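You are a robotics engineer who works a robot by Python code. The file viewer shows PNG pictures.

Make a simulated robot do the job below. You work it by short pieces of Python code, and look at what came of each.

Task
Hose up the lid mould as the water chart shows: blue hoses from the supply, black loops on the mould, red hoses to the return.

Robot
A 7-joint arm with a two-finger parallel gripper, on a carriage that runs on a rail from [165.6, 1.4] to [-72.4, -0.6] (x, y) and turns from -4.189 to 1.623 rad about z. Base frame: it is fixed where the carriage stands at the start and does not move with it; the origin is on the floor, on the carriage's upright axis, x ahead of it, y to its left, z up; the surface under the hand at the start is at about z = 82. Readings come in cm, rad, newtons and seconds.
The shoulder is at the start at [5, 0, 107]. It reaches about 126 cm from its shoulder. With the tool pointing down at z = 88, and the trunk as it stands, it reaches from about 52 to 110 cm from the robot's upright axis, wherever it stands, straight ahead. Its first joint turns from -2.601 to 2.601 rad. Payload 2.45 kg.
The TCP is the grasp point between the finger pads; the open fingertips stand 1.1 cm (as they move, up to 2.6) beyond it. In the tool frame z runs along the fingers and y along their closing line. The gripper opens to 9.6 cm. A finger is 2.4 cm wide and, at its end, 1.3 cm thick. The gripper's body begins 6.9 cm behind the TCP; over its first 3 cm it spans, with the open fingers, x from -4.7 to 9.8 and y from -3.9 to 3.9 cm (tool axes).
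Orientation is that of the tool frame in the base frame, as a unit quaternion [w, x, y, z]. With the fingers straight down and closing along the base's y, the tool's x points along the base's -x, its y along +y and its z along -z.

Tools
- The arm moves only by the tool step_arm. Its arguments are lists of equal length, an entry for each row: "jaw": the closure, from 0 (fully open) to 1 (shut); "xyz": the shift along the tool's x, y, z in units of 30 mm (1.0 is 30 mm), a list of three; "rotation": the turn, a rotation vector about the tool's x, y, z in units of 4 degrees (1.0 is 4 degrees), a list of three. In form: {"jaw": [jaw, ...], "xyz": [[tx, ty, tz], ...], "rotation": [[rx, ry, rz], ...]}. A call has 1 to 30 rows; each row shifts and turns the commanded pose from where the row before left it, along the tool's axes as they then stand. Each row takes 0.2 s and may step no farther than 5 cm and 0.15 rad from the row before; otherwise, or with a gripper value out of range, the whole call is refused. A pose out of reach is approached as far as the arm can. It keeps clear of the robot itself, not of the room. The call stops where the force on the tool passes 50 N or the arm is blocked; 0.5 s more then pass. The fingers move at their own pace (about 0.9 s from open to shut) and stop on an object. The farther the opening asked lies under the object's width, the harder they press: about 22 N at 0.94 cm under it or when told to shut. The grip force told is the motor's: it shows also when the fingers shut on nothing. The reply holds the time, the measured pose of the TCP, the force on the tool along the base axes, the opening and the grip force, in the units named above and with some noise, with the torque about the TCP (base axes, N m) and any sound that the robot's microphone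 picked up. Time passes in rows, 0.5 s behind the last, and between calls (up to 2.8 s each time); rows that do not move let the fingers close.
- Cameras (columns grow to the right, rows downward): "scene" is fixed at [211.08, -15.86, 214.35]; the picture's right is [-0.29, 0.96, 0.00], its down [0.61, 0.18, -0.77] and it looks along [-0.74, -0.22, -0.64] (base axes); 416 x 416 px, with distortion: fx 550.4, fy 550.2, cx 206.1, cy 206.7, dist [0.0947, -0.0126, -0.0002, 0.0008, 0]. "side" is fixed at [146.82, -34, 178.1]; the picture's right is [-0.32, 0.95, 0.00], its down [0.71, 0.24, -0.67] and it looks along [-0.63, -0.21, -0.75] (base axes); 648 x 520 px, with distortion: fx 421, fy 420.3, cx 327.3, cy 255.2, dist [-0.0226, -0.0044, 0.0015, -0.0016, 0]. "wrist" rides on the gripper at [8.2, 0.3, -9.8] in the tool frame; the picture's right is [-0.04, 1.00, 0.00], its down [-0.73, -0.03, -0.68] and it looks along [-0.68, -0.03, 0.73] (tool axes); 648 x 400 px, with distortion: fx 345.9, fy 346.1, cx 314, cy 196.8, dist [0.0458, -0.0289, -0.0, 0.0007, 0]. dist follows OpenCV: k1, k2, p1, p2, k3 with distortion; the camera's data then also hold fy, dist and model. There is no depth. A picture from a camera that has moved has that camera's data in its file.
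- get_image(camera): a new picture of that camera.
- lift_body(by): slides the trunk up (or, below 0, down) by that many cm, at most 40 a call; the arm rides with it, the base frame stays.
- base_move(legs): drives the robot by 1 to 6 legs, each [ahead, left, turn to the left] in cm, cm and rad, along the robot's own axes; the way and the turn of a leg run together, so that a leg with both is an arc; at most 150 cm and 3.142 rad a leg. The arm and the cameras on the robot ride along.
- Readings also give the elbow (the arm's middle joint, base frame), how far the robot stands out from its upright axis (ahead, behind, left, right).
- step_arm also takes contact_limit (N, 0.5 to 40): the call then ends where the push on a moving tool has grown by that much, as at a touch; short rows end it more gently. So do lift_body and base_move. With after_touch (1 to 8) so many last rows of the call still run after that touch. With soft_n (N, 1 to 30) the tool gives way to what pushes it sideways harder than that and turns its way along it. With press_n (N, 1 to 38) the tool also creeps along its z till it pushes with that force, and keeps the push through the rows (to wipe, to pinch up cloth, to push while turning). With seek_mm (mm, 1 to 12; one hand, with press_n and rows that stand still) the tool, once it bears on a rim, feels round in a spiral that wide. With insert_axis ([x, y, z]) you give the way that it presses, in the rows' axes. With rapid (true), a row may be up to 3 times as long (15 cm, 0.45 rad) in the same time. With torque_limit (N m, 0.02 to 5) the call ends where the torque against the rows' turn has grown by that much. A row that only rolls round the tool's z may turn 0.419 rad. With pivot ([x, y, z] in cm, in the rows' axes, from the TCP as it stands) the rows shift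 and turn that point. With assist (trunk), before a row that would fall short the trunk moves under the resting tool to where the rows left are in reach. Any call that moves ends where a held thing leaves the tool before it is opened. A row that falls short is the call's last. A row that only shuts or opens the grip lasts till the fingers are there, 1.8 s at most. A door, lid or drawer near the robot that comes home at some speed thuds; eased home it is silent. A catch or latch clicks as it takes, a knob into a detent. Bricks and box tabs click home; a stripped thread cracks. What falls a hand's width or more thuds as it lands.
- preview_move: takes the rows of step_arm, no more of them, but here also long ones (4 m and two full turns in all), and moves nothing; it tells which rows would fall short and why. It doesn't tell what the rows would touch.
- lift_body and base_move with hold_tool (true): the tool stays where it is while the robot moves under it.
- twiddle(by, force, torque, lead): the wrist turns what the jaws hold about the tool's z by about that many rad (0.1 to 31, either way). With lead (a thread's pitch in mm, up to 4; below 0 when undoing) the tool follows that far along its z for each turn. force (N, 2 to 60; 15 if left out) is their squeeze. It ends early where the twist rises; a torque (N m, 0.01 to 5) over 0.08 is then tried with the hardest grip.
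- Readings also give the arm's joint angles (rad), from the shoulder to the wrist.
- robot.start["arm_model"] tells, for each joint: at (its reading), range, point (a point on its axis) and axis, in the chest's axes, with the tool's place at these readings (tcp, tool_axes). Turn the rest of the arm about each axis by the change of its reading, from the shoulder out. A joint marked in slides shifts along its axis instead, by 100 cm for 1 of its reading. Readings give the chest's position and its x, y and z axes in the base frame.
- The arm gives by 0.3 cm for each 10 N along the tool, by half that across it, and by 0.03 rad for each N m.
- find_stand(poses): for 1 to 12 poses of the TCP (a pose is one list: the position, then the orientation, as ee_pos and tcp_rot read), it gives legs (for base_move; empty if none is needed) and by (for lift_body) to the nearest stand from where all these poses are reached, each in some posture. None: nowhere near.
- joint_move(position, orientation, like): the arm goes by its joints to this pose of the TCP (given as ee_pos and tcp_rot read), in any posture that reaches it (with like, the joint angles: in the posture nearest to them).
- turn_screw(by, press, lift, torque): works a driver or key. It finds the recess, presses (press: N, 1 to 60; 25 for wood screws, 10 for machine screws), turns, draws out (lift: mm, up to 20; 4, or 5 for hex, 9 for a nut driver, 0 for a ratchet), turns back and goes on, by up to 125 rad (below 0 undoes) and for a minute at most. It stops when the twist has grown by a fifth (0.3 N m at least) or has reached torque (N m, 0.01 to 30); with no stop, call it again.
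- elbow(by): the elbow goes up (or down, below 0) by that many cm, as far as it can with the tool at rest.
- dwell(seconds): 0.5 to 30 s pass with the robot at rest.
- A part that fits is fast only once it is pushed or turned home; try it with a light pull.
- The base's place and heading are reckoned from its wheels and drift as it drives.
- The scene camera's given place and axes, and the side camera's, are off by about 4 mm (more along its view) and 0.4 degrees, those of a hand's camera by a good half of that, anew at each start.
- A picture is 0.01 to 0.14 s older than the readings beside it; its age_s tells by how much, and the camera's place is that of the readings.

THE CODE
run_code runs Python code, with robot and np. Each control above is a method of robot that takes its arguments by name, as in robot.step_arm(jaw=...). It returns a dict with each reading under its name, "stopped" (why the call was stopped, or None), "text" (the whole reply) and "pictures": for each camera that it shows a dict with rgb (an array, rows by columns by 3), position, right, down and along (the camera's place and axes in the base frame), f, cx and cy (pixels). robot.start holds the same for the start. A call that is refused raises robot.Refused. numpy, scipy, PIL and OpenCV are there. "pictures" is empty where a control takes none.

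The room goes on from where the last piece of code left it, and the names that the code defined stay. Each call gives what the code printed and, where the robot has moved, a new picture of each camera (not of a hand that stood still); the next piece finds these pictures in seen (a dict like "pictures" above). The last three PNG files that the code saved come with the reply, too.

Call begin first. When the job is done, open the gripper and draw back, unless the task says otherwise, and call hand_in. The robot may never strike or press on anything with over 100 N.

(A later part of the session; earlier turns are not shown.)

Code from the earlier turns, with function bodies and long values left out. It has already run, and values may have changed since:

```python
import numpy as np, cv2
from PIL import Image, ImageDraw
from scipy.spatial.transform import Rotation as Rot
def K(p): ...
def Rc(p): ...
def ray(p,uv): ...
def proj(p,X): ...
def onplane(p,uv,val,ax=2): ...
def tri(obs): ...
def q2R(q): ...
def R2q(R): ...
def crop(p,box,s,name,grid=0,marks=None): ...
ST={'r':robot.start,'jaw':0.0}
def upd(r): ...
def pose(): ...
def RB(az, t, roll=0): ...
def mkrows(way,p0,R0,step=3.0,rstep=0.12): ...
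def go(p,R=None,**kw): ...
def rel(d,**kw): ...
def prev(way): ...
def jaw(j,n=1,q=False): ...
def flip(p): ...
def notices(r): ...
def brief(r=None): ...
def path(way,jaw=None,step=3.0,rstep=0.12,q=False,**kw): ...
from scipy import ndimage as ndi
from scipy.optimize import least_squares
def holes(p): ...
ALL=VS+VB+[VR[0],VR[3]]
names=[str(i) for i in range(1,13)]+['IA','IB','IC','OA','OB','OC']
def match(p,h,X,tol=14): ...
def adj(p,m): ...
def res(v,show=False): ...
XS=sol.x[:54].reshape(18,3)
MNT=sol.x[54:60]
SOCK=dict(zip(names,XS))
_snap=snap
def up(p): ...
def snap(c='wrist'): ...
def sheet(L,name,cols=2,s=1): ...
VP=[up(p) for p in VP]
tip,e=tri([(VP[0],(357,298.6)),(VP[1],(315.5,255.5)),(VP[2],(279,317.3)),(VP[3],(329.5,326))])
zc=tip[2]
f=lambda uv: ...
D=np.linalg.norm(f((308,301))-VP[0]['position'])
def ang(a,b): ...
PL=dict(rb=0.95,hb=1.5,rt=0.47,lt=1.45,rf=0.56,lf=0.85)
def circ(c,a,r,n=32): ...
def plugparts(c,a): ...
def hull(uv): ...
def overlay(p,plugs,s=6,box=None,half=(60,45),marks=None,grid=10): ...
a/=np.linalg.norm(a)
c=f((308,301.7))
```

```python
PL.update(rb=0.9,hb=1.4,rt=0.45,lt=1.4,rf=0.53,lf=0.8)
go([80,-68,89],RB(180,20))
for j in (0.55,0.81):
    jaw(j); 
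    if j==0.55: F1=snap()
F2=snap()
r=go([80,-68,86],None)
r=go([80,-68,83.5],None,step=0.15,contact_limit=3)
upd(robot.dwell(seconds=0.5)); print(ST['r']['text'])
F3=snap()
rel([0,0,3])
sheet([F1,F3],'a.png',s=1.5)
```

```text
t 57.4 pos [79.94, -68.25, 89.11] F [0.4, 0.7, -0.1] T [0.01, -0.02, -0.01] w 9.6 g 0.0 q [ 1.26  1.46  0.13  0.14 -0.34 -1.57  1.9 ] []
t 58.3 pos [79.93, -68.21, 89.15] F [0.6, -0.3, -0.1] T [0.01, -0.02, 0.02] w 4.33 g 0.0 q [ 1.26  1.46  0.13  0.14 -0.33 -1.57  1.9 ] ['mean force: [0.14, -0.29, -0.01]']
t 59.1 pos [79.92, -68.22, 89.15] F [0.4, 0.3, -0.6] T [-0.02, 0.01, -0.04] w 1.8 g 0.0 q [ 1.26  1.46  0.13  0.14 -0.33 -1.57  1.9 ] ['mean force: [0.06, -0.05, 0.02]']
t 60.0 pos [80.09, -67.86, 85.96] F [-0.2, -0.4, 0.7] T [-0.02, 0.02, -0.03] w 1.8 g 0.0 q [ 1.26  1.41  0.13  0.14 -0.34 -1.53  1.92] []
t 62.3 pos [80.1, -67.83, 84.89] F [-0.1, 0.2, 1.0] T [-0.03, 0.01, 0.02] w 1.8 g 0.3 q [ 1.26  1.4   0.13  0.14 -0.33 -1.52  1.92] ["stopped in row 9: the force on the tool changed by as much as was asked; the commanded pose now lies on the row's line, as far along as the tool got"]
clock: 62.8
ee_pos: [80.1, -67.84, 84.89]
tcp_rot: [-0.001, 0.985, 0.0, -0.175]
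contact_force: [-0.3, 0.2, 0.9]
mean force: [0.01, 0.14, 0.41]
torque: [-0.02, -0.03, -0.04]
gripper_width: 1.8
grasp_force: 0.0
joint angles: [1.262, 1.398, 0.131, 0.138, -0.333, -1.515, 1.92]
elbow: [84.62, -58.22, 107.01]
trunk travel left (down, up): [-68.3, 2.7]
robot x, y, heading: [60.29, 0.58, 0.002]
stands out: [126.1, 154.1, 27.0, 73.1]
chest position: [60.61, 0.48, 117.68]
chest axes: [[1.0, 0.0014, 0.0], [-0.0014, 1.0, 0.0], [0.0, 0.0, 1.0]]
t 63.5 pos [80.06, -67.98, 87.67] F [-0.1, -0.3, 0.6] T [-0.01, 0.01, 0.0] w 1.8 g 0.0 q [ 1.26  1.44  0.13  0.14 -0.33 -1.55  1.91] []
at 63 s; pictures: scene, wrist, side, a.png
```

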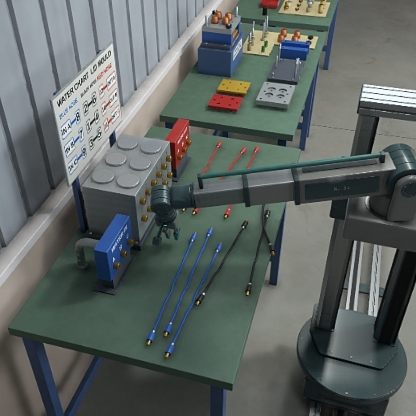

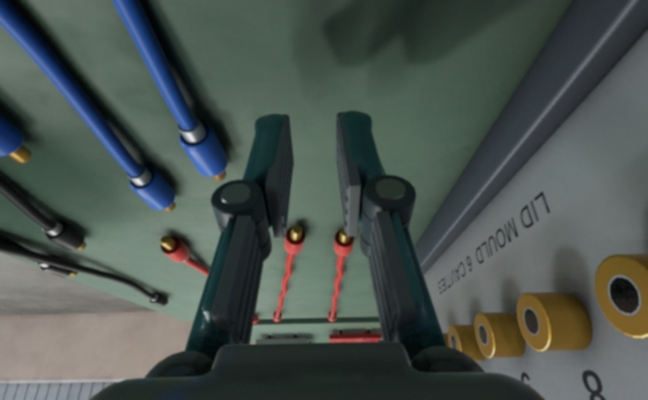

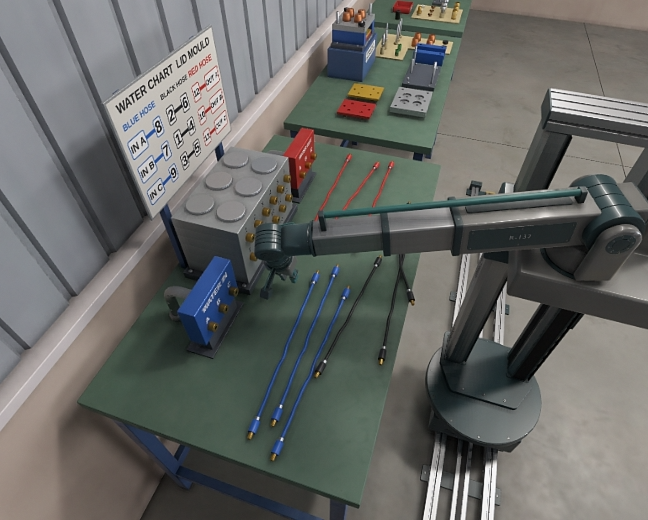

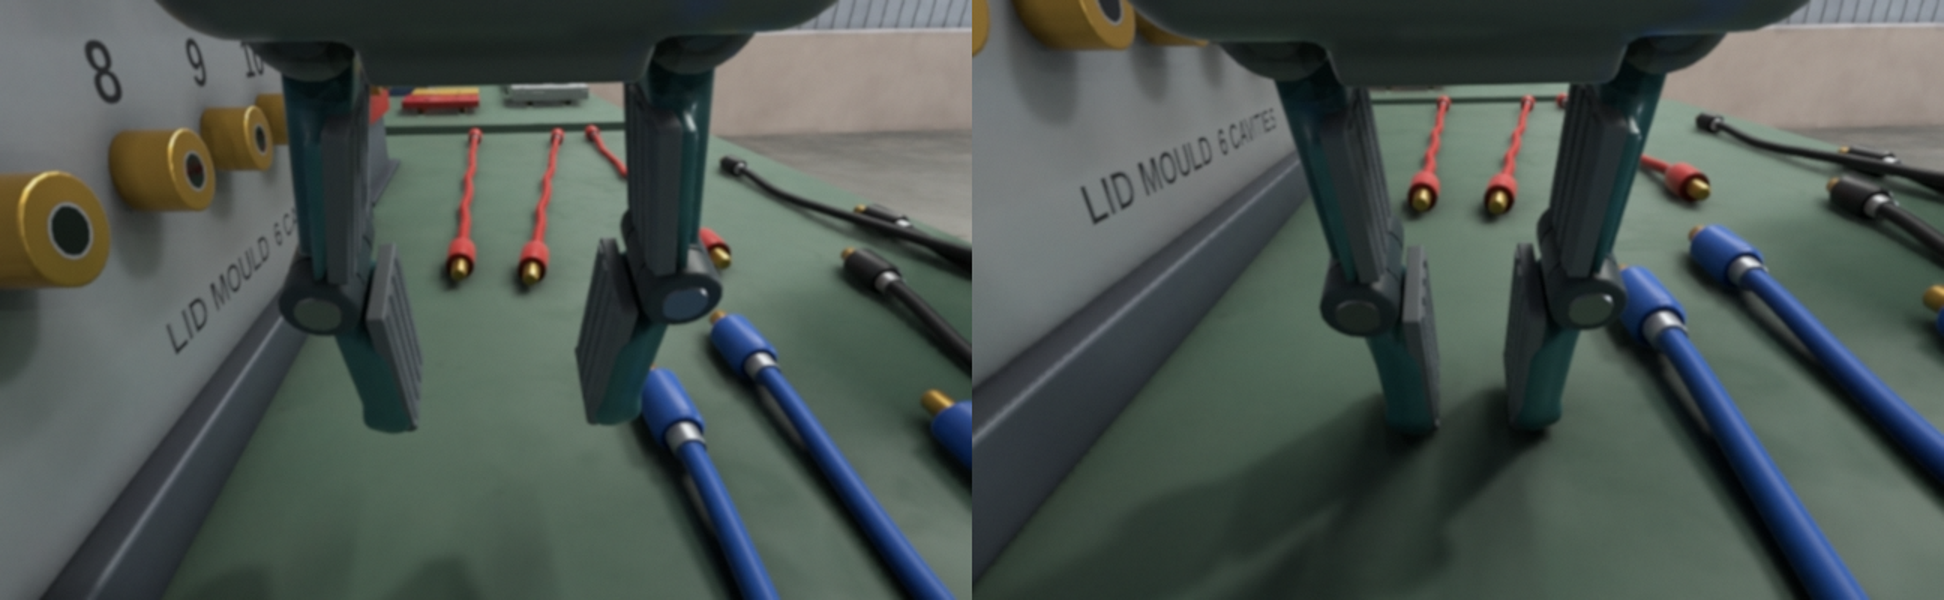

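```python
TILT=20; ZG=84.98; ZP=82.85
def dvec(az): return np.array([np.cos(np.radians(az)),np.sin(np.radians(az)),0])
def gpose(c,az,t=TILT,back=0.37,z=None):
    z=z or ZG
    p=np.array(c,float)-dvec(az)*(back+(z-82.9)*np.tan(np.radians(t))); p[2]=z
    return p,RB(az,t)
c=np.array([75.35,-61.88,ZP]);az=181.
p,R=gpose(c,az)
go(p+[0,0,3.0],R,jaw=0.58)
G=snap()
overlay(G,[(c,dvec(az))],s=5,half=(100,70)).save('a.png')
```

```text
t 64.5 pos [76.5, -61.66, 88.21] F [-0.5, -0.1, 1.0] T [-0.02, -0.02, 0.0] w 4.02 g 0.0 q [ 1.29  1.43  0.09  0.1  -0.34 -1.53  1.87] []
at 64 s; pictures: scene, wrist, side, a.png
```

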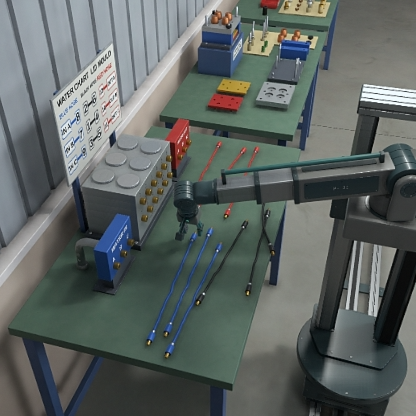

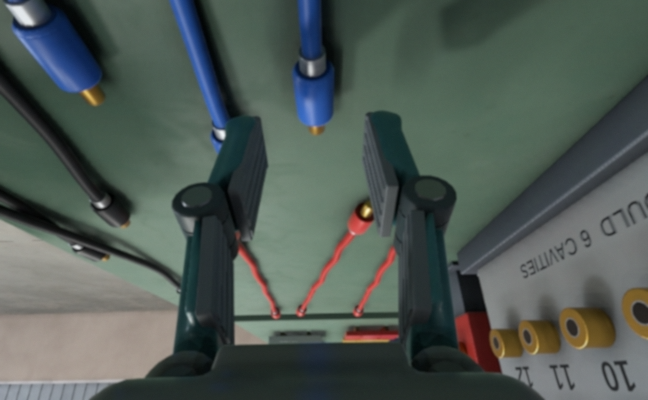

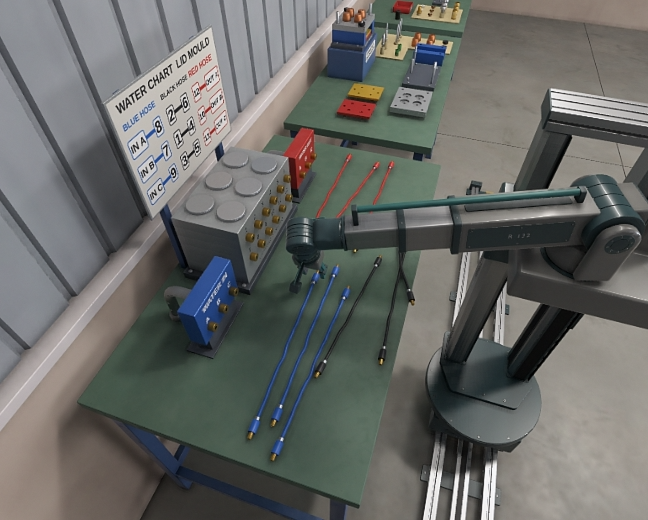

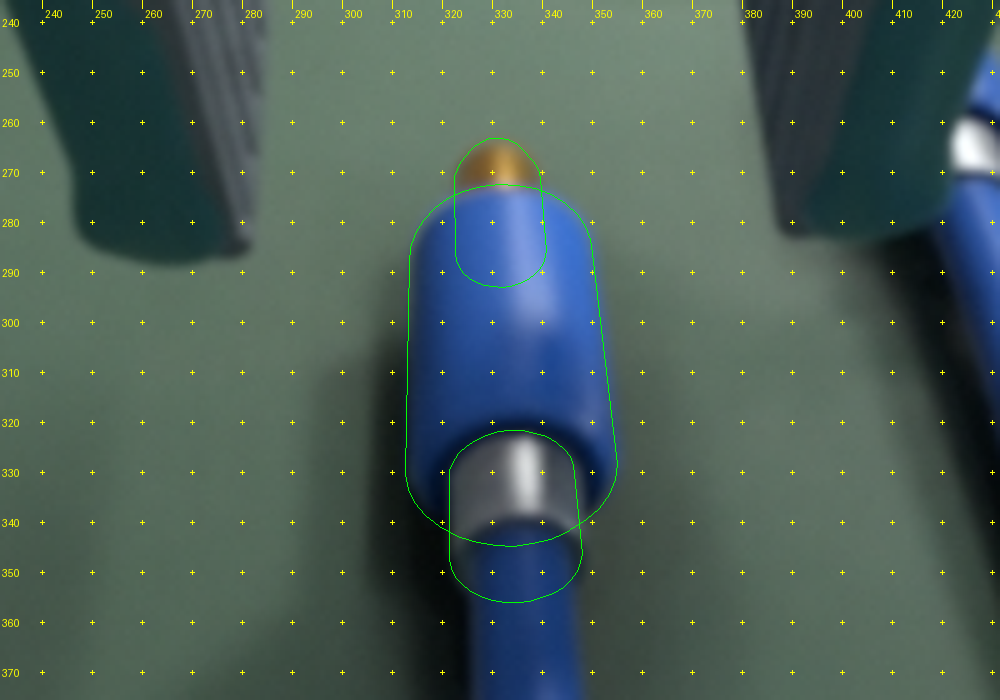

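```python
def parts2(p,c,a):
    a=a/np.linalg.norm(a); b,t,f=plugparts(c,a)
    rim=circ(c-a*(PL['hb']+PL['lf']),a,PL['rf'])
    hose=np.vstack([circ(c-a*s,a,0.45) for s in (PL['hb']+PL['lf'],PL['hb']+PL['lf']+2)])
    return [hull(proj(p,x)).astype(float) for x in (b,t,f,rim,hose)]
def sdist(h,P):
    A=h;B=np.roll(h,-1,0);E=B-A;L=(E**2).sum(1)+1e-12
    V=P[:,None]-A[None]; t=np.clip((V*E).sum(2)/L,0,1); d=np.linalg.norm(V-t[...,None]*E,axis=2).min(1)
    cr=E[None,:,0]*V[...,1]-E[None,:,1]*V[...,0]
    return np.where((cr>=0).all(1)|(cr<=0).all(1),-d,d)
def samp(h,step=2.0):
    A=np.vstack([h,h[:1]]); s=np.r_[0,np.cumsum(np.linalg.norm(np.diff(A,axis=0),axis=1))]
    f=lambda t:np.c_[np.interp(t%s[-1],s,A[:,0]),np.interp(t%s[-1],s,A[:,1])]
    t=np.arange(0,s[-1],step); P=f(t); T=f(t+1)-f(t-1); T/=np.linalg.norm(T,axis=1)[:,None]
    return P,np.c_[T[:,1],-T[:,0]]
def edgeobs(p,c,a,rng,use):
    img=p.setdefault('lab',cv2.GaussianBlur(cv2.cvtColor(p['rgb'].astype(np.float32)/255,cv2.COLOR_RGB2Lab)*np.array([1,1.3,1.3],np.float32),(0,0),0.6))
    Hs=parts2(p,c,a); out=[]
    behind=(p['position']-c)@a<0
    for k in use:
        P,N=samp(Hs[k],1.5 if k else 2.0)
        if k==0: ok=(sdist(Hs[2],P)>2)&(sdist(Hs[4],P)>2)
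        if k==1: ok=sdist(Hs[0],P)>2.0
        if k==2: ok=(sdist(Hs[3],P)>1.5)&(behind|(sdist(Hs[0],P)>1.5))
        if k==3: ok=(sdist(Hs[2],P)<-2)&behind
        P,N=P[ok],N[ok]
        s=np.arange(-rng-1,rng+1.01,0.25)
        for q,n in zip(P,N):
            if not(3<q[0]<644 and 3<q[1]<396): continue
            L=q+np.outer(s,n); v=np.stack([ndi.map_coordinates(img[...,i],[L[:,1],L[:,0]],order=1) for i in range(3)],1)
            g=np.linalg.norm(v[8:]-v[:-8],axis=1); ss=s[4:-4]
            i=np.argmax(g*np.exp(-0.5*(ss/rng/1.2)**2))
            while 0<i<len(g)-1 and max(g[i-1],g[i+1])>g[i]: i+=1 if g[i+1]>g[i-1] else -1
            if i in(0,len(g)-1) or g[i]<3: continue
            j=slice(max(0,i-3),i+4); w=np.maximum(g[j]-0.8*g[i],0)
            out.append((k,*(q+n*(w@ss[j])/w.sum()),min(1,g[i]/12)))
    return np.array(out)
def fitplug(ps,model,x0,sig,rngs=(6,4,2.5,2),use=(0,1,2,3)):
    x0=np.array(x0,float);x=x0.copy();sig=np.array(sig,float)
    for rng in rngs:
        O=[edgeobs(p,*model(x,p),rng,use) for p in ps]
        def res(x):
            out=[]
            for p,o in zip(ps,O):
                if len(o)==0: continue
                Hs=parts2(p,*model(x,p))
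                for k in use:
                    m=o[:,0]==k
                    if m.any(): out.append(sdist(Hs[k],o[m,1:3])*o[m,3])
            return np.concatenate(out+[(x-x0)/sig*0.7])
        def jac(x):
            return np.array([(res(x+e)-res(x-e))/(2*e.sum()) for e in np.diag(np.minimum(sig*0.05,np.where(sig>2,0.2,0.02)))]).T
        s=least_squares(res,x,jac=jac,loss='soft_l1',f_scale=0.5,max_nfev=12); x=s.x
    return x,float(np.median(np.abs(s.fun))),O
def avec(az,el=0): return dvec(az)*np.cos(np.radians(el))+np.array([0,0,np.sin(np.radians(el))])
mtable=lambda x,p:(x[:3],avec(x[3],x[4]))
def ontable(p,c,az,sz=0.1,sel=1,**kw):
    x,e,O=fitplug([p],mtable,[*c,az,0],[1,1,sz,10,sel],**kw); print('plug',x,'err',round(e,2),len(O[0])); return x
x=ontable(G,c,az,sz=1,sel=10)
for v in VP: ontable(v,c,az,sz=1,sel=10)
r=rel([0,-0.1,-(pose()[0][2]-ZG)],step=0.6,contact_limit=4)
G2=snap(); x=ontable(G2,c,az,sz=1,sel=10)
t,Rt=pose(); print('tool',Rt.T@(x[:3]-t))
overlay(G2,[mtable(x,0)],s=5,half=(100,70)).save('a.png')
```

```text
plug [ 75.32 -61.85  82.77 181.03   0.39] err 0.34 152
plug [ 75.44 -61.69  82.74 183.87  -6.38] err 0.35 121
plug [ 75.25 -61.91  82.61 181.41  -0.55] err 0.28 123
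plug [ 75.31 -61.95  82.91 181.92  -3.96] err 0.22 100
plug [ 75.3  -61.92  82.82 181.42  -2.08] err 0.15 106
t 66.4 pos [76.38, -61.82, 84.92] F [0.9, -0.5, -0.5] T [0.01, -0.02, 0.01] w 4.02 g 0.0 q [ 1.29  1.38  0.1   0.1  -0.34 -1.48  1.89] []
plug [ 75.09 -61.85  82.64 180.96   1.14] err 0.27 138
tool [-0.43  0.01  2.58]
at 66 s; pictures: scene, wrist, side, a.png
```

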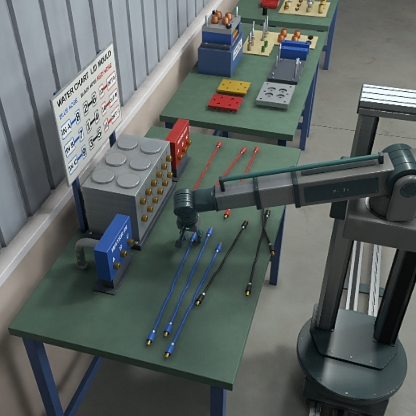

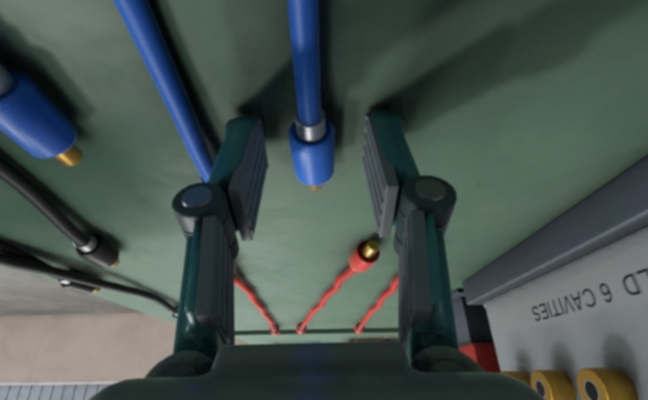

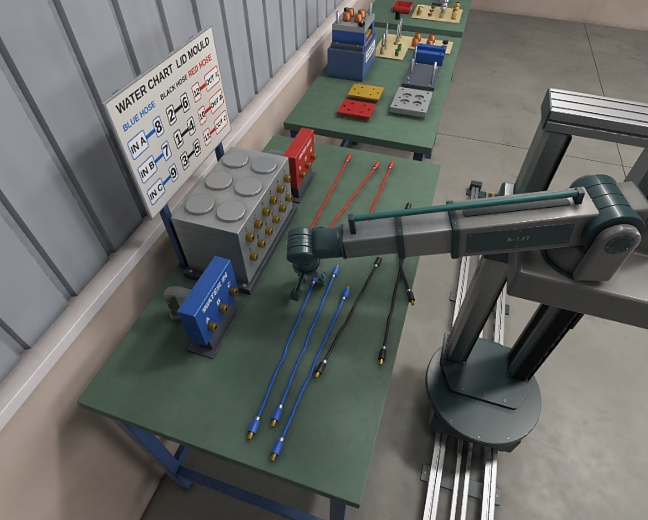

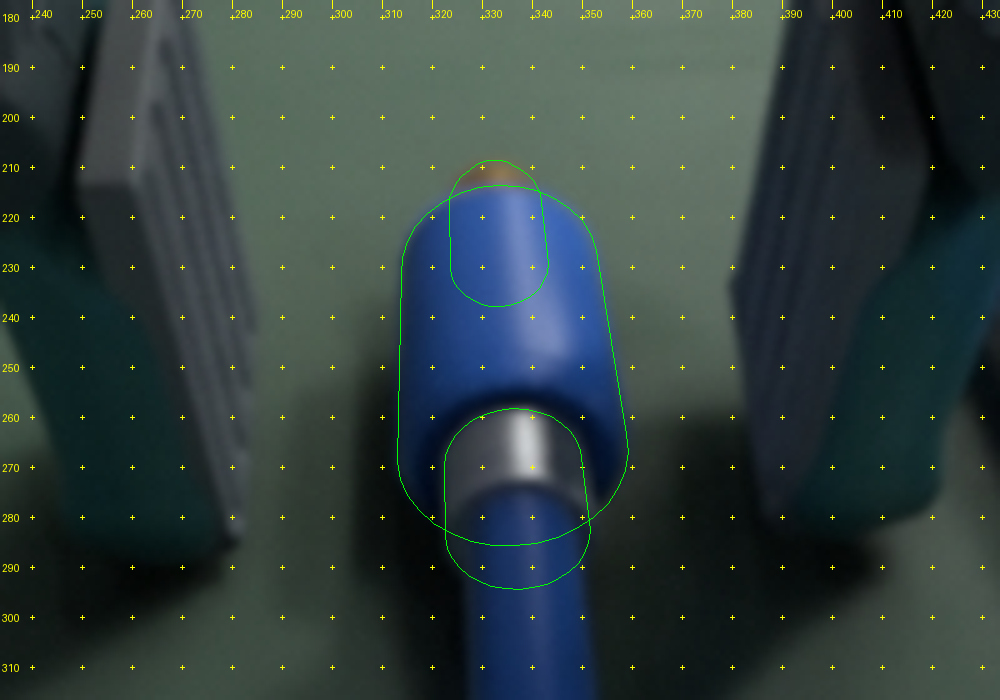

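```python
# camera mount in tool frame (mean over the earlier views)
_all=[up(adj(p,MNT)) for p in ALL]
CAMP=np.mean([p['tcp'][1].T@(p['position']-p['tcp'][0]) for p in _all],0)
CAMR=Rot.from_matrix([p['tcp'][1].T@Rc(p).T for p in _all]).mean().as_matrix()
def toolpose(p):
    R=Rc(p).T@CAMR.T; return p['position']-R@CAMP,R
def mhand(x,p):
    t,R=toolpose(p); b=np.radians(x[3]); w=np.radians(x[4])
    return t+R@x[:3],R@np.array([-np.cos(b)*np.cos(w),np.sin(w),np.sin(b)*np.cos(w)])
def inhand(p,x0,sig=(.3,.1,.3,5,3),**kw):
    x,e,O=fitplug([p],mhand,x0,sig,**kw); print('inhand',x,'err',round(e,2),len(O[0])); return x
print(CAMP)
jaw(1.0)
G3=snap(); HX=inhand(G3,[-.43,0,2.5,20,0]); im1=overlay(G3,[mhand(HX,G3)],s=5,half=(80,70))
rel([0,0,6],step=1.5)
G4=snap(); HX=inhand(G4,HX); im2=overlay(G4,[mhand(HX,G4)],s=5,half=(80,70))
sheet([im1,im2],'a.png')
```

```text
[ 7.97  0.42 -9.5 ]
t 67.1 pos [76.38, -61.83, 84.91] F [-0.2, 1.2, -0.3] T [0.01, -0.03, 0.0] w 1.75 g 22.0 q [ 1.29  1.38  0.1   0.1  -0.34 -1.48  1.89] ['mean force: [-0.01, -0.19, -0.12]']
inhand [-0.66  0.09  2.75 18.05 -0.15] err 0.27 134
t 68.4 pos [76.57, -61.76, 90.87] F [1.0, 0.0, -0.2] T [0.02, 0.0, 0.0] w 1.75 g 22.3 q [ 1.29  1.47  0.09  0.1  -0.34 -1.57  1.86] []
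inhand [-0.84  0.09  2.99 15.35 -0.04] err 0.35 129
at 68 s; pictures: scene, wrist, side, a.png
```

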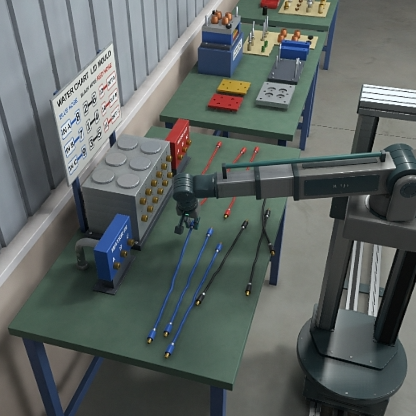

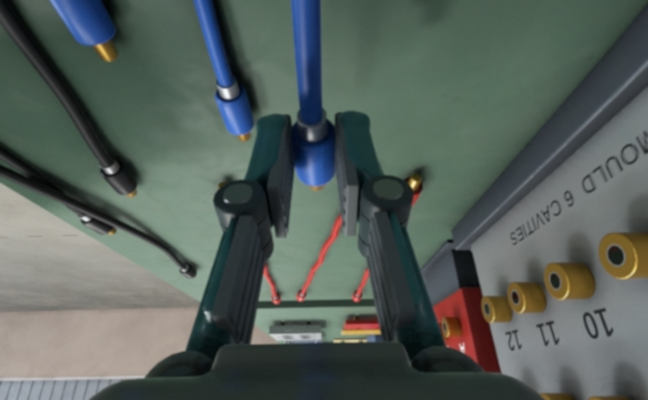

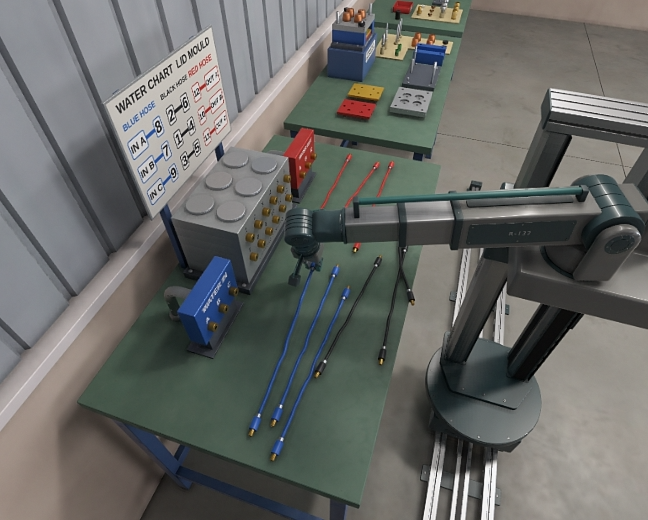

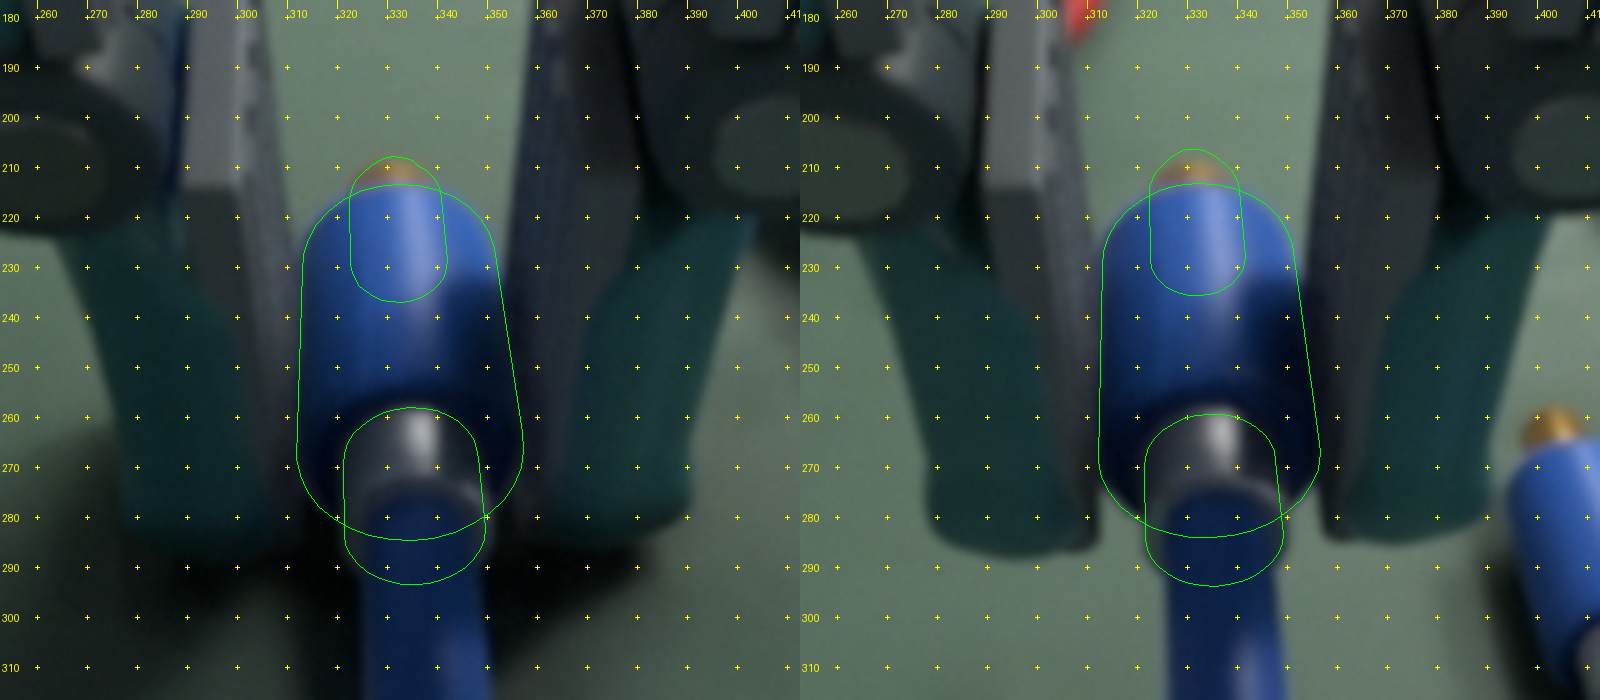

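```python
AZS=-89.56; DS=dvec(AZS)
def handfrom(p,x):
    t,R=toolpose(p); a=R.T@avec(x[3],x[4])
    return np.r_[R.T@(x[:3]-t),np.degrees(np.arctan2(a[2],-a[0])),np.degrees(np.arcsin(a[1]))]
ZP=82.77
x=ontable(G2,[75.3,-61.85,ZP],181,sz=0.01,sel=0.1); HX=handfrom(G2,x); HX[1]=0.08;HX[4]=0; print(HX)
def tcp_for(sock,gap,HX,R=None):
    R=RB(AZS,HX[3]) if R is None else R
    c=SOCK[sock]-DS*(gap+PL['hb']+PL['lt'])
    return c-R@HX[:3],R
def relocal(p,sp=0.2,sr=0.003,tol=10,verbose=True):
    h=holes(p); X=np.array([SOCK[n] for n in names]); o=[]
    for j,uv,ar in match(p,h,X,tol):
        ex=cv2.contourArea(proj(p,circ(X[j],DS,0.46)).astype(np.float32))
        if 0.72<ar/ex<1.3: o.append((j,uv,ar/ex))
    if not o: print('no holes'); return p
    J=[a[0] for a in o];U=np.array([a[1] for a in o])
    s=least_squares(lambda m:np.r_[((np.atleast_2d(proj(adj(p,m),X[J]))-U)/0.3).ravel(),m[:3]/sp,m[3:]/sr],np.zeros(6),loss='soft_l1')
    q=adj(p,s.x)
    if verbose: print('holes',[(names[a[0]],round(a[2],2)) for a in o],'shift',q['position']-p['position'],'rot',np.degrees(s.x[3:]),'res',round(np.abs(s.fun[:-6]).max()*.3,2))
    return q
def tiperr(p,sock,HX):
    c,a=mhand(HX,p); tp=c+a*(PL['hb']+PL['lt']); e=tp-SOCK[sock]; gap=-e@DS; lat=e+gap*DS
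    print('gap',round(gap,2),'lateral',lat,'axis',a-DS); return gap,lat
p,R=tcp_for('7',2.5,HX); print(p)
path([([78,-64,93],RB(225,20)),(p,R)],step=2,rstep=0.1)
G5=relocal(snap()); tiperr(G5,'7',HX)
overlay(G5,[mhand(HX,G5)],s=6,half=(100,90),marks=proj(G5,SOCK['7'])).save('a.png')
```

```text
plug [ 75.29 -61.85  82.76 181.03   0.15] err 0.35 137
[-0.36  0.08  2.39 19.87  0.  ]
[ 80.18 -70.27  93.99]
t 72.0 pos [79.92, -70.34, 94.13] F [0.2, 0.1, -0.8] T [-0.03, 0.01, -0.04] w 1.75 g 22.0 q [ 1.35  1.52  0.09  0.1  -0.08 -1.18  0.23] []
holes [('3', np.float64(1.01)), ('7', np.float64(0.94)), ('9', np.float64(0.96)), ('10', np.float64(0.92)), ('IC', np.float64(0.97))] shift [ 0.07  0.02 -0.03] rot [ 0.04 -0.07  0.02] res 0.22
gap 2.33 lateral [-0.36 -0.    0.13] axis [0. 0. 0.]
at 72 s; pictures: scene, wrist, side, a.png
```

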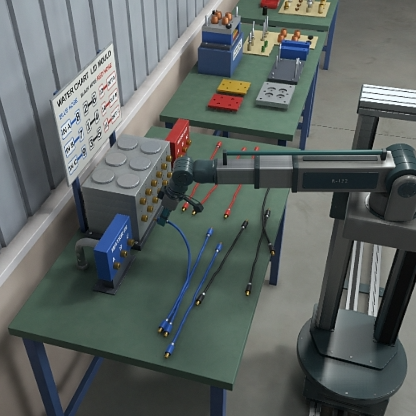

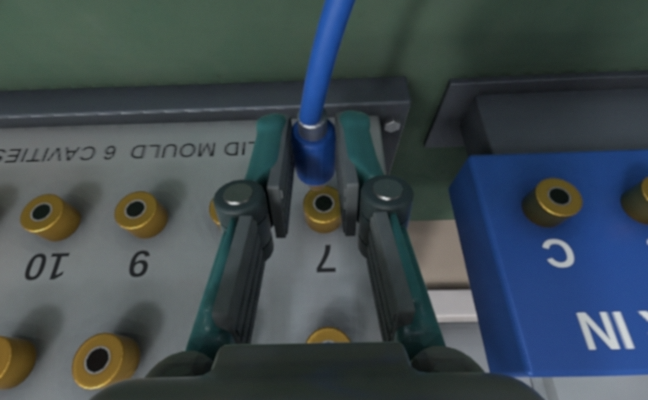

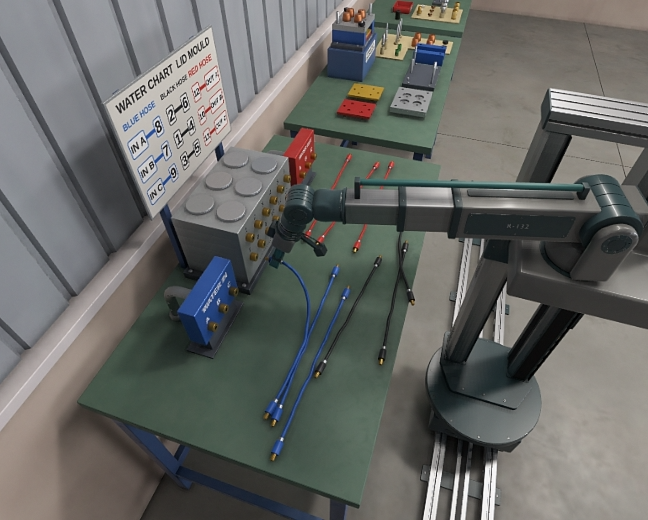

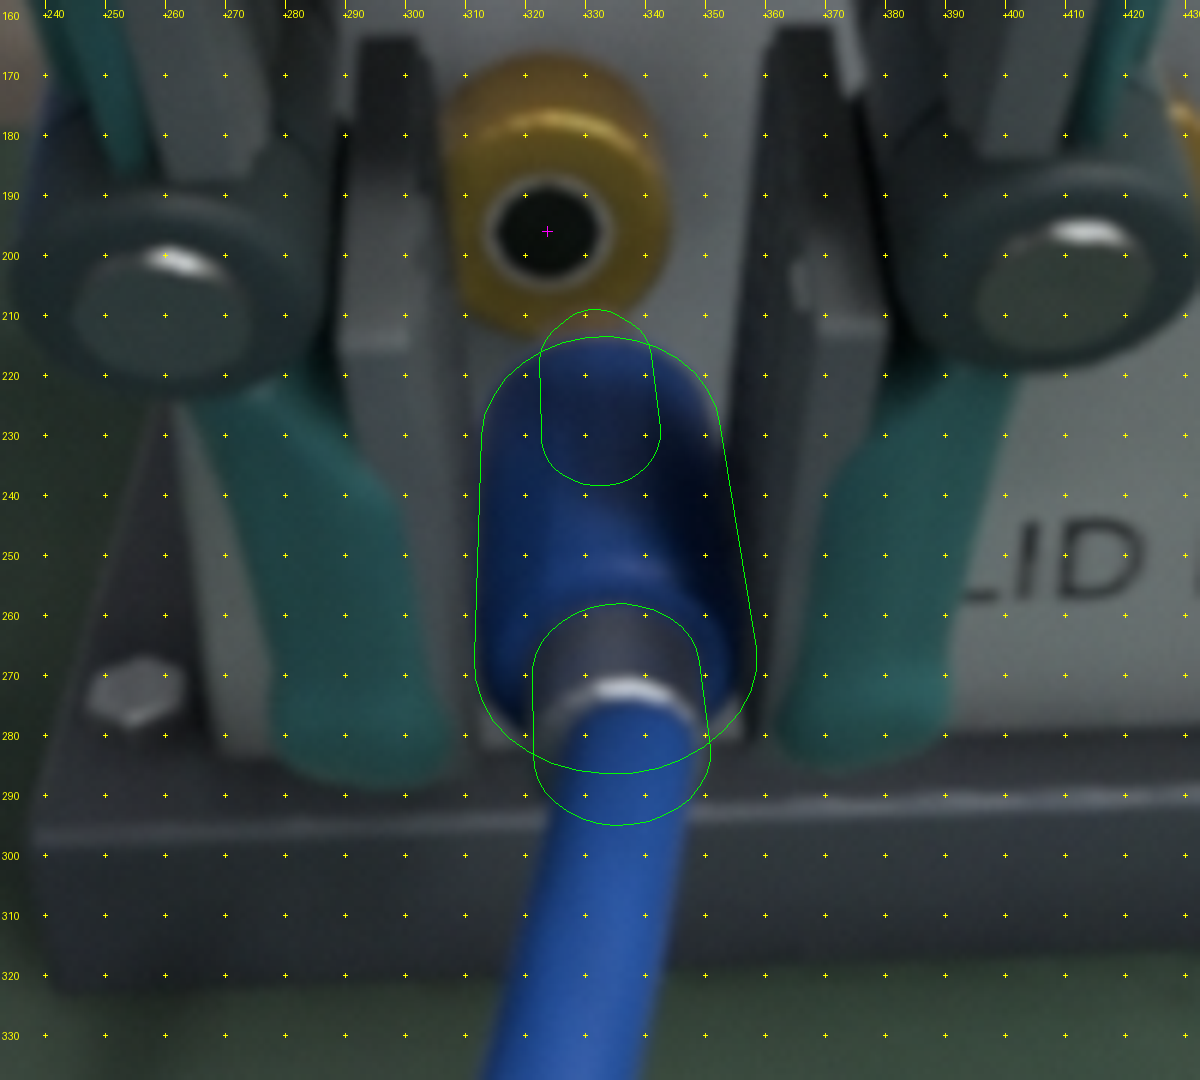

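```python
def align(sock,HX,gap_to,n=2,tol=0.06):
    for i in range(n):
        G=relocal(snap(),verbose=(i==0)); gap,lat=tiperr(G,sock,HX)
        if np.linalg.norm(lat)<tol and abs(gap-gap_to)<0.2: return G,gap
        rel(-lat+DS*(gap-gap_to),step=0.8,q=True); upd(robot.dwell(seconds=0.5))
    G=relocal(snap(),verbose=False); gap,lat=tiperr(G,sock,HX); return G,gap
G,gap=align('7',HX,0.6)
overlay(G,[mhand(HX,G)],s=6,half=(70,70),marks=proj(G,SOCK['7'])).save('a.png')
```

```text
holes [('3', np.float64(1.01)), ('7', np.float64(0.95)), ('9', np.float64(0.96)), ('10', np.float64(0.92)), ('IC', np.float64(0.97))] shift [ 0.07  0.02 -0.03] rot [ 0.04 -0.07  0.01] res 0.21
gap 2.33 lateral [-0.36 -0.    0.13] axis [0. 0. 0.]
gap 0.62 lateral [ 0.05  0.   -0.03] axis [ 0. -0.  0.]
at 73 s; pictures: scene, wrist, side, a.png
```

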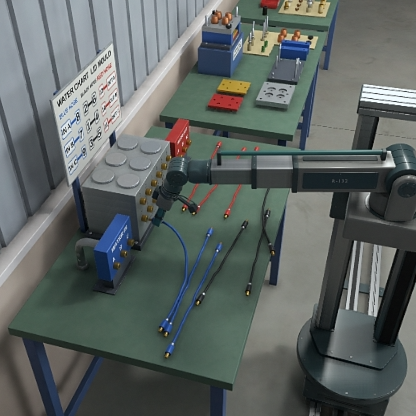

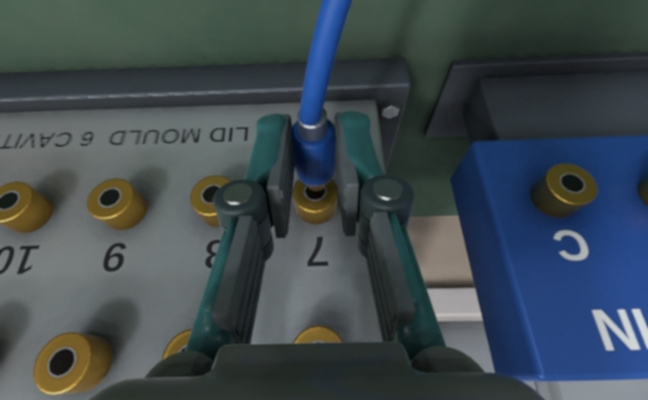

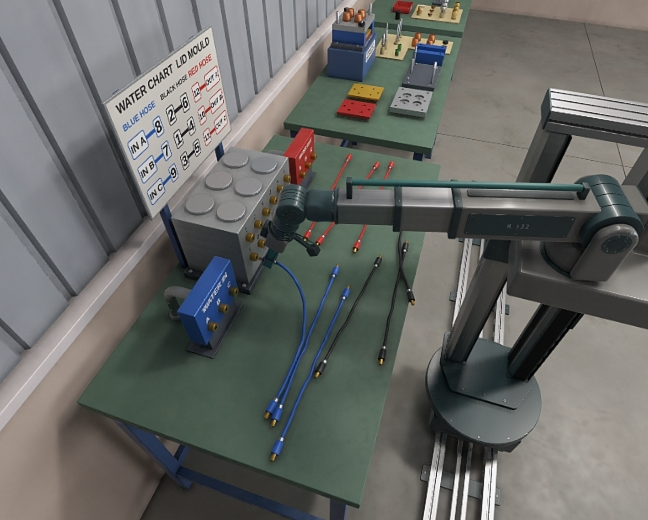

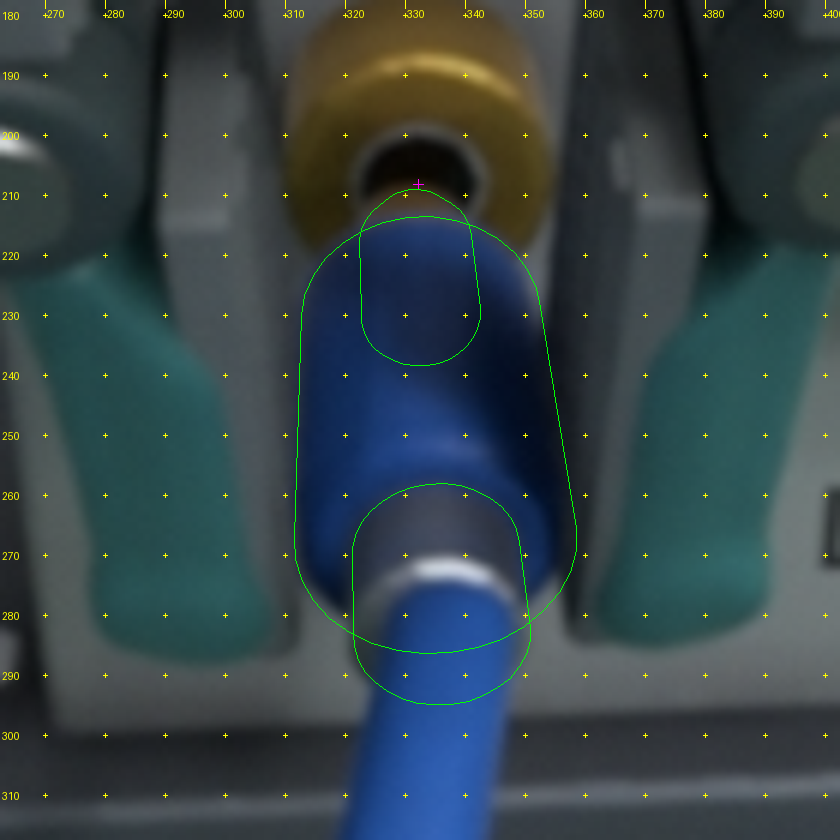

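```python
def nudge(d,still=2,**kw):
    R=pose()[1]; v=(R.T@np.array(d,float)/3).tolist()
    r=upd(robot.step_arm(jaw=[ST['jaw']]*(1+still),xyz=[v]+[[0,0,0]]*still,rotation=[[0,0,0]]*(1+still),**kw)); return r
def mf(r): return np.array(r.get('mean force',r['contact_force']))
def nt(r): return [l for l in notices(r) if not l.startswith('mean force')]
dep=-gap
for i in range(12):
    r=nudge(DS*0.2,still=3); dep+=0.2; F=mf(r)
    print(round(dep,2),r['ee_pos'],F,r['torque'],r['gripper_width'],nt(r))
    if np.linalg.norm(F)>6: break
G=relocal(snap()); tiperr(G,'7',HX)
overlay(G,[mhand(HX,G)],s=6,half=(70,70),marks=proj(G,SOCK['7'])).save('a.png')
```

```text
-0.42 [80.38, -72.37, 93.95] [-0.4   0.29 -0.54] [-0.02, 0.03, -0.06] 1.75 []
-0.22 [80.27, -72.35, 94.01] [ 0.03  0.03 -0.72] [-0.03, 0.03, -0.04] 1.75 []
-0.02 [80.34, -72.69, 93.9] [-0.09  0.05 -0.62] [-0.03, 0.01, -0.08] 1.75 []
0.18 [80.43, -72.71, 93.98] [-1.51  1.06 -0.63] [0.02, 0.06, -0.14] 1.75 []
0.38 [80.24, -72.92, 93.98] [-3.33  5.06  0.97] [0.05, 0.05, -0.17] 1.75 []
holes [('3', np.float64(1.07)), ('9', np.float64(0.99)), ('IC', np.float64(1.03))] shift [-0.08 -0.14 -0.06] rot [-0.06 -0.    0.08] res 0.09
gap -0.17 lateral [ 0.07  0.   -0.04] axis [-0.  0. -0.]
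at 78 s; pictures: scene, wrist, side, a.png
```

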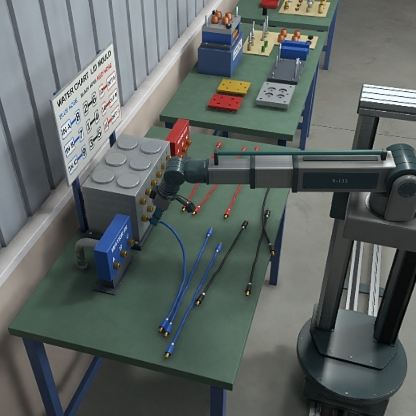

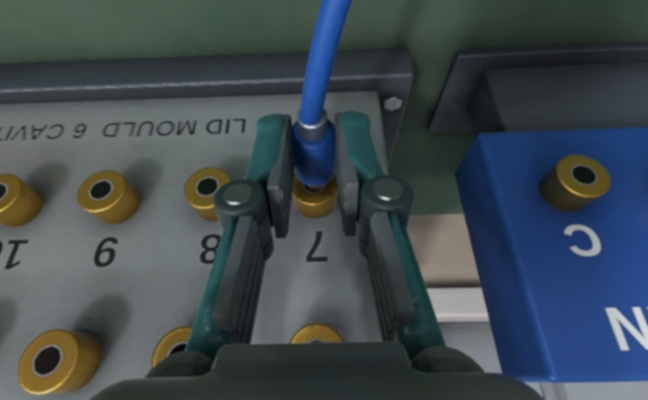

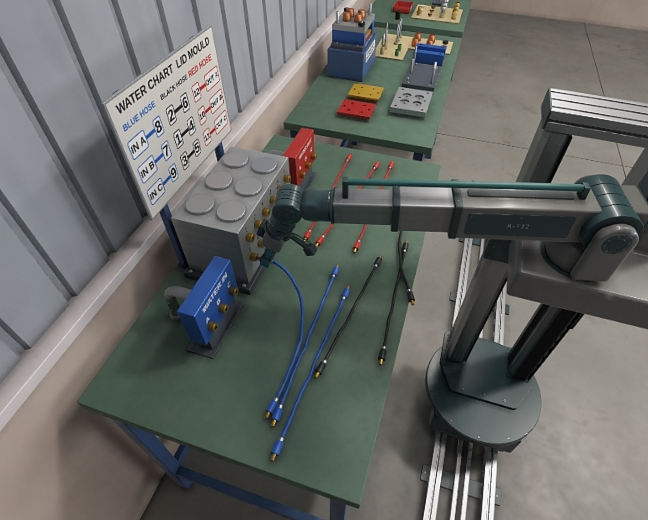

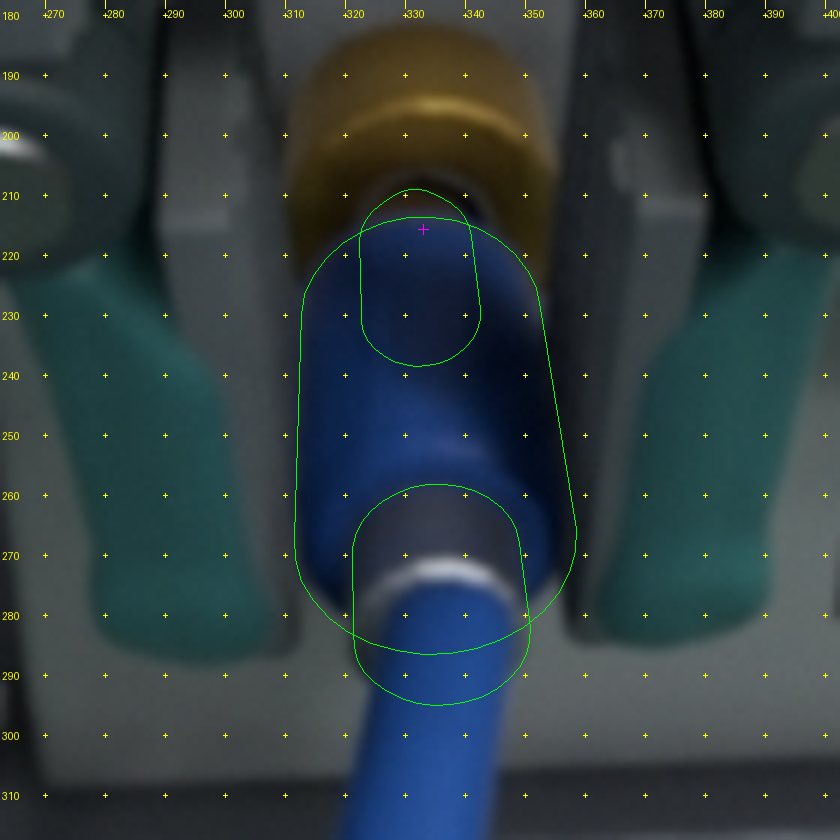

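```python
F0=np.array([0,0.05,-0.6])
for i in range(12):
    Fl=(F-F0)-DS*((F-F0)@DS); ax=-(F-F0)@DS
    st=0.15 if np.linalg.norm(Fl)<2 else 0.03
    r=nudge(DS*st+np.clip(Fl*0.03,-.12,.12),still=3); dep+=st; F=mf(r)
    print(round(dep,2),r['ee_pos'],F,r['torque'],r['gripper_width'],nt(r))
    if np.linalg.norm(F)>12: break
G=relocal(snap()); tiperr(G,'7',HX)
overlay(G,[mhand(HX,G)],s=6,half=(70,70),marks=proj(G,SOCK['7'])).save('a.png')
```

```text
0.41 [80.26, -73.12, 94.12] [-2.28  2.81 -0.03] [0.06, 0.02, -0.12] 1.75 []
0.44 [80.26, -73.13, 94.12] [-1.13  2.62 -0.43] [0.02, 0.0, -0.07] 1.75 []
0.59 [80.18, -73.12, 93.96] [0.5  3.73 0.  ] [0.05, -0.02, 0.0] 1.75 []
0.74 [80.18, -73.19, 94.06] [ 0.11  5.55 -2.64] [0.18, 0.0, -0.04] 1.75 []
0.77 [80.18, -73.19, 94.05] [ 0.63  5.62 -1.15] [0.07, -0.01, 0.03] 1.75 []
0.92 [80.25, -73.48, 93.98] [ 0.37  4.25 -1.13] [0.07, 0.0, 0.0] 1.75 []
1.07 [80.25, -73.51, 93.98] [ 0.71  4.57 -0.56] [0.06, 0.0, -0.01] 1.75 []
1.22 [80.23, -73.51, 94.06] [-0.31  7.82 -0.4 ] [0.12, 0.03, -0.06] 1.75 []
1.37 [80.2, -73.73, 94.05] [-1.08  9.92 -0.68] [0.18, -0.02, -0.08] 1.75 []
1.52 [80.18, -73.75, 94.05] [ 0.89 11.39  1.  ] [0.16, 0.0, 0.0] 1.75 []
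1.67 [80.27, -73.69, 94.12] [ 0.43 13.24 -0.8 ] [0.25, 0.03, 0.01] 1.75 []
holes [('3', np.float64(1.06)), ('8', np.float64(0.99)), ('9', np.float64(0.98)), ('IC', np.float64(1.02))] shift [ 0.06 -0.02 -0.05] rot [-0.    0.12  0.04] res 0.11
gap -0.97 lateral [-0.03 -0.   -0.  ] axis [ 0.    0.   -0.01]
at 88 s; pictures: scene, wrist, side, a.png
```

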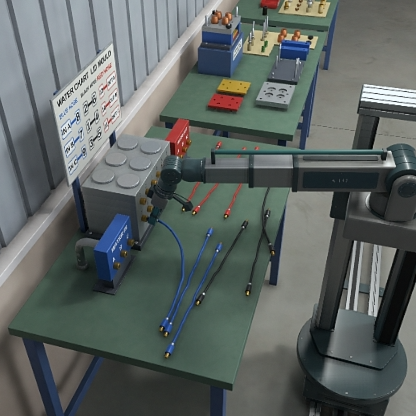

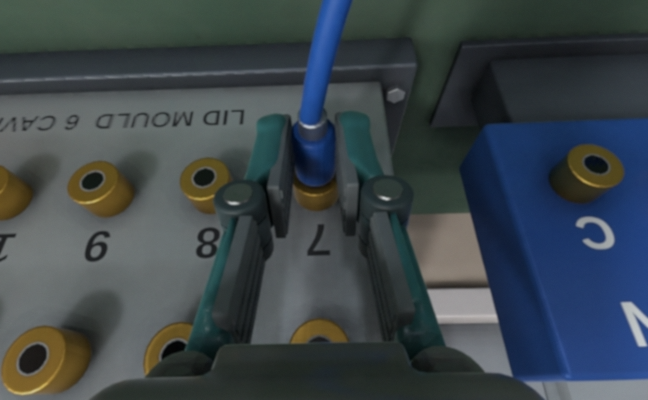

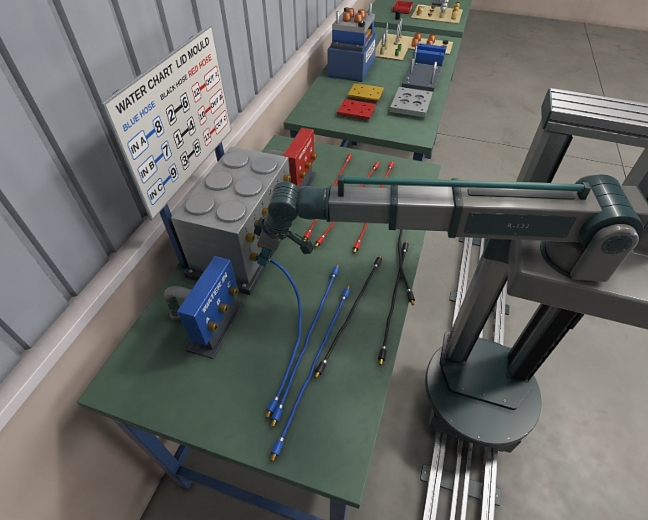

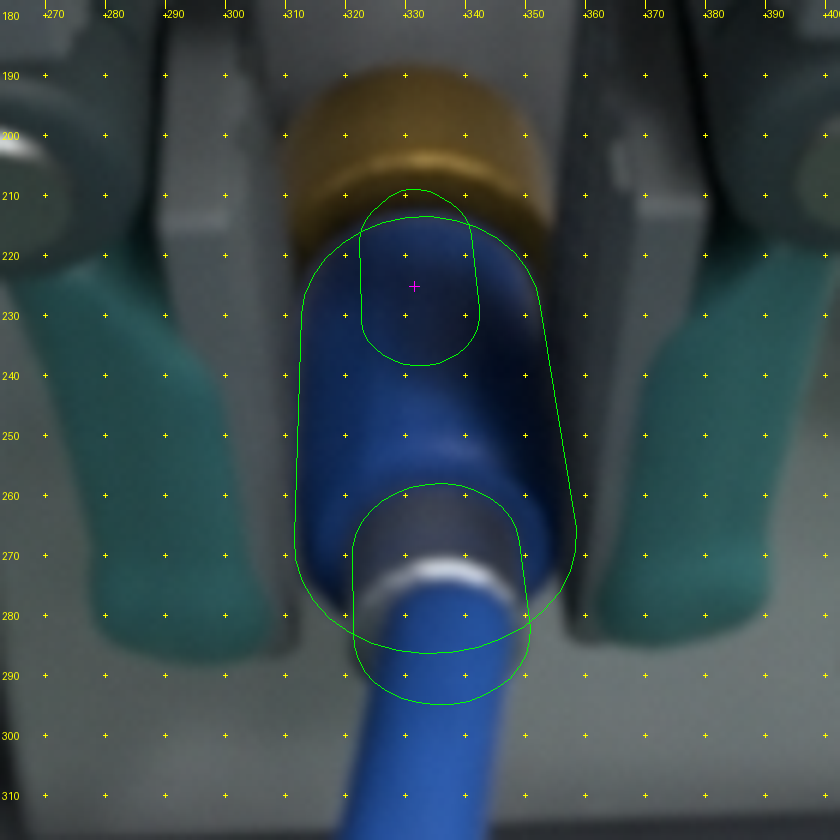

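```python
for i in range(10):
    Fl=(F-F0)-DS*((F-F0)@DS)
    st=0.15
    r=nudge(DS*st+np.clip(Fl*0.02,-.08,.08),still=3); dep+=st; F=mf(r)
    print(round(dep,2),r['ee_pos'],F,r['torque'],r['gripper_width'],nt(r))
    if np.linalg.norm(F)>23 or nt(r): break
G=relocal(snap()); tiperr(G,'7',HX)
overlay(G,[mhand(HX,G)],s=6,half=(70,70),marks=proj(G,SOCK['7'])).save('a.png')
```

```text
1.82 [80.27, -73.7, 94.05] [-0.67 15.98 -0.83] [0.32, -0.02, -0.05] 1.75 []
1.97 [80.27, -74.14, 94.0] [-0.57 12.31 -1.91] [0.28, -0.02, -0.04] 1.75 ['heard: snap']
holes [('3', np.float64(1.07)), ('8', np.float64(0.99)), ('9', np.float64(0.98)), ('IC', np.float64(1.0))] shift [-0.03 -0.07 -0.04] rot [-0.03  0.06 -0.  ] res 0.09
gap -1.34 lateral [-0.03 -0.   -0.01] axis [-0.    0.   -0.01]
at 90 s; pictures: scene, wrist, side, a.png
```

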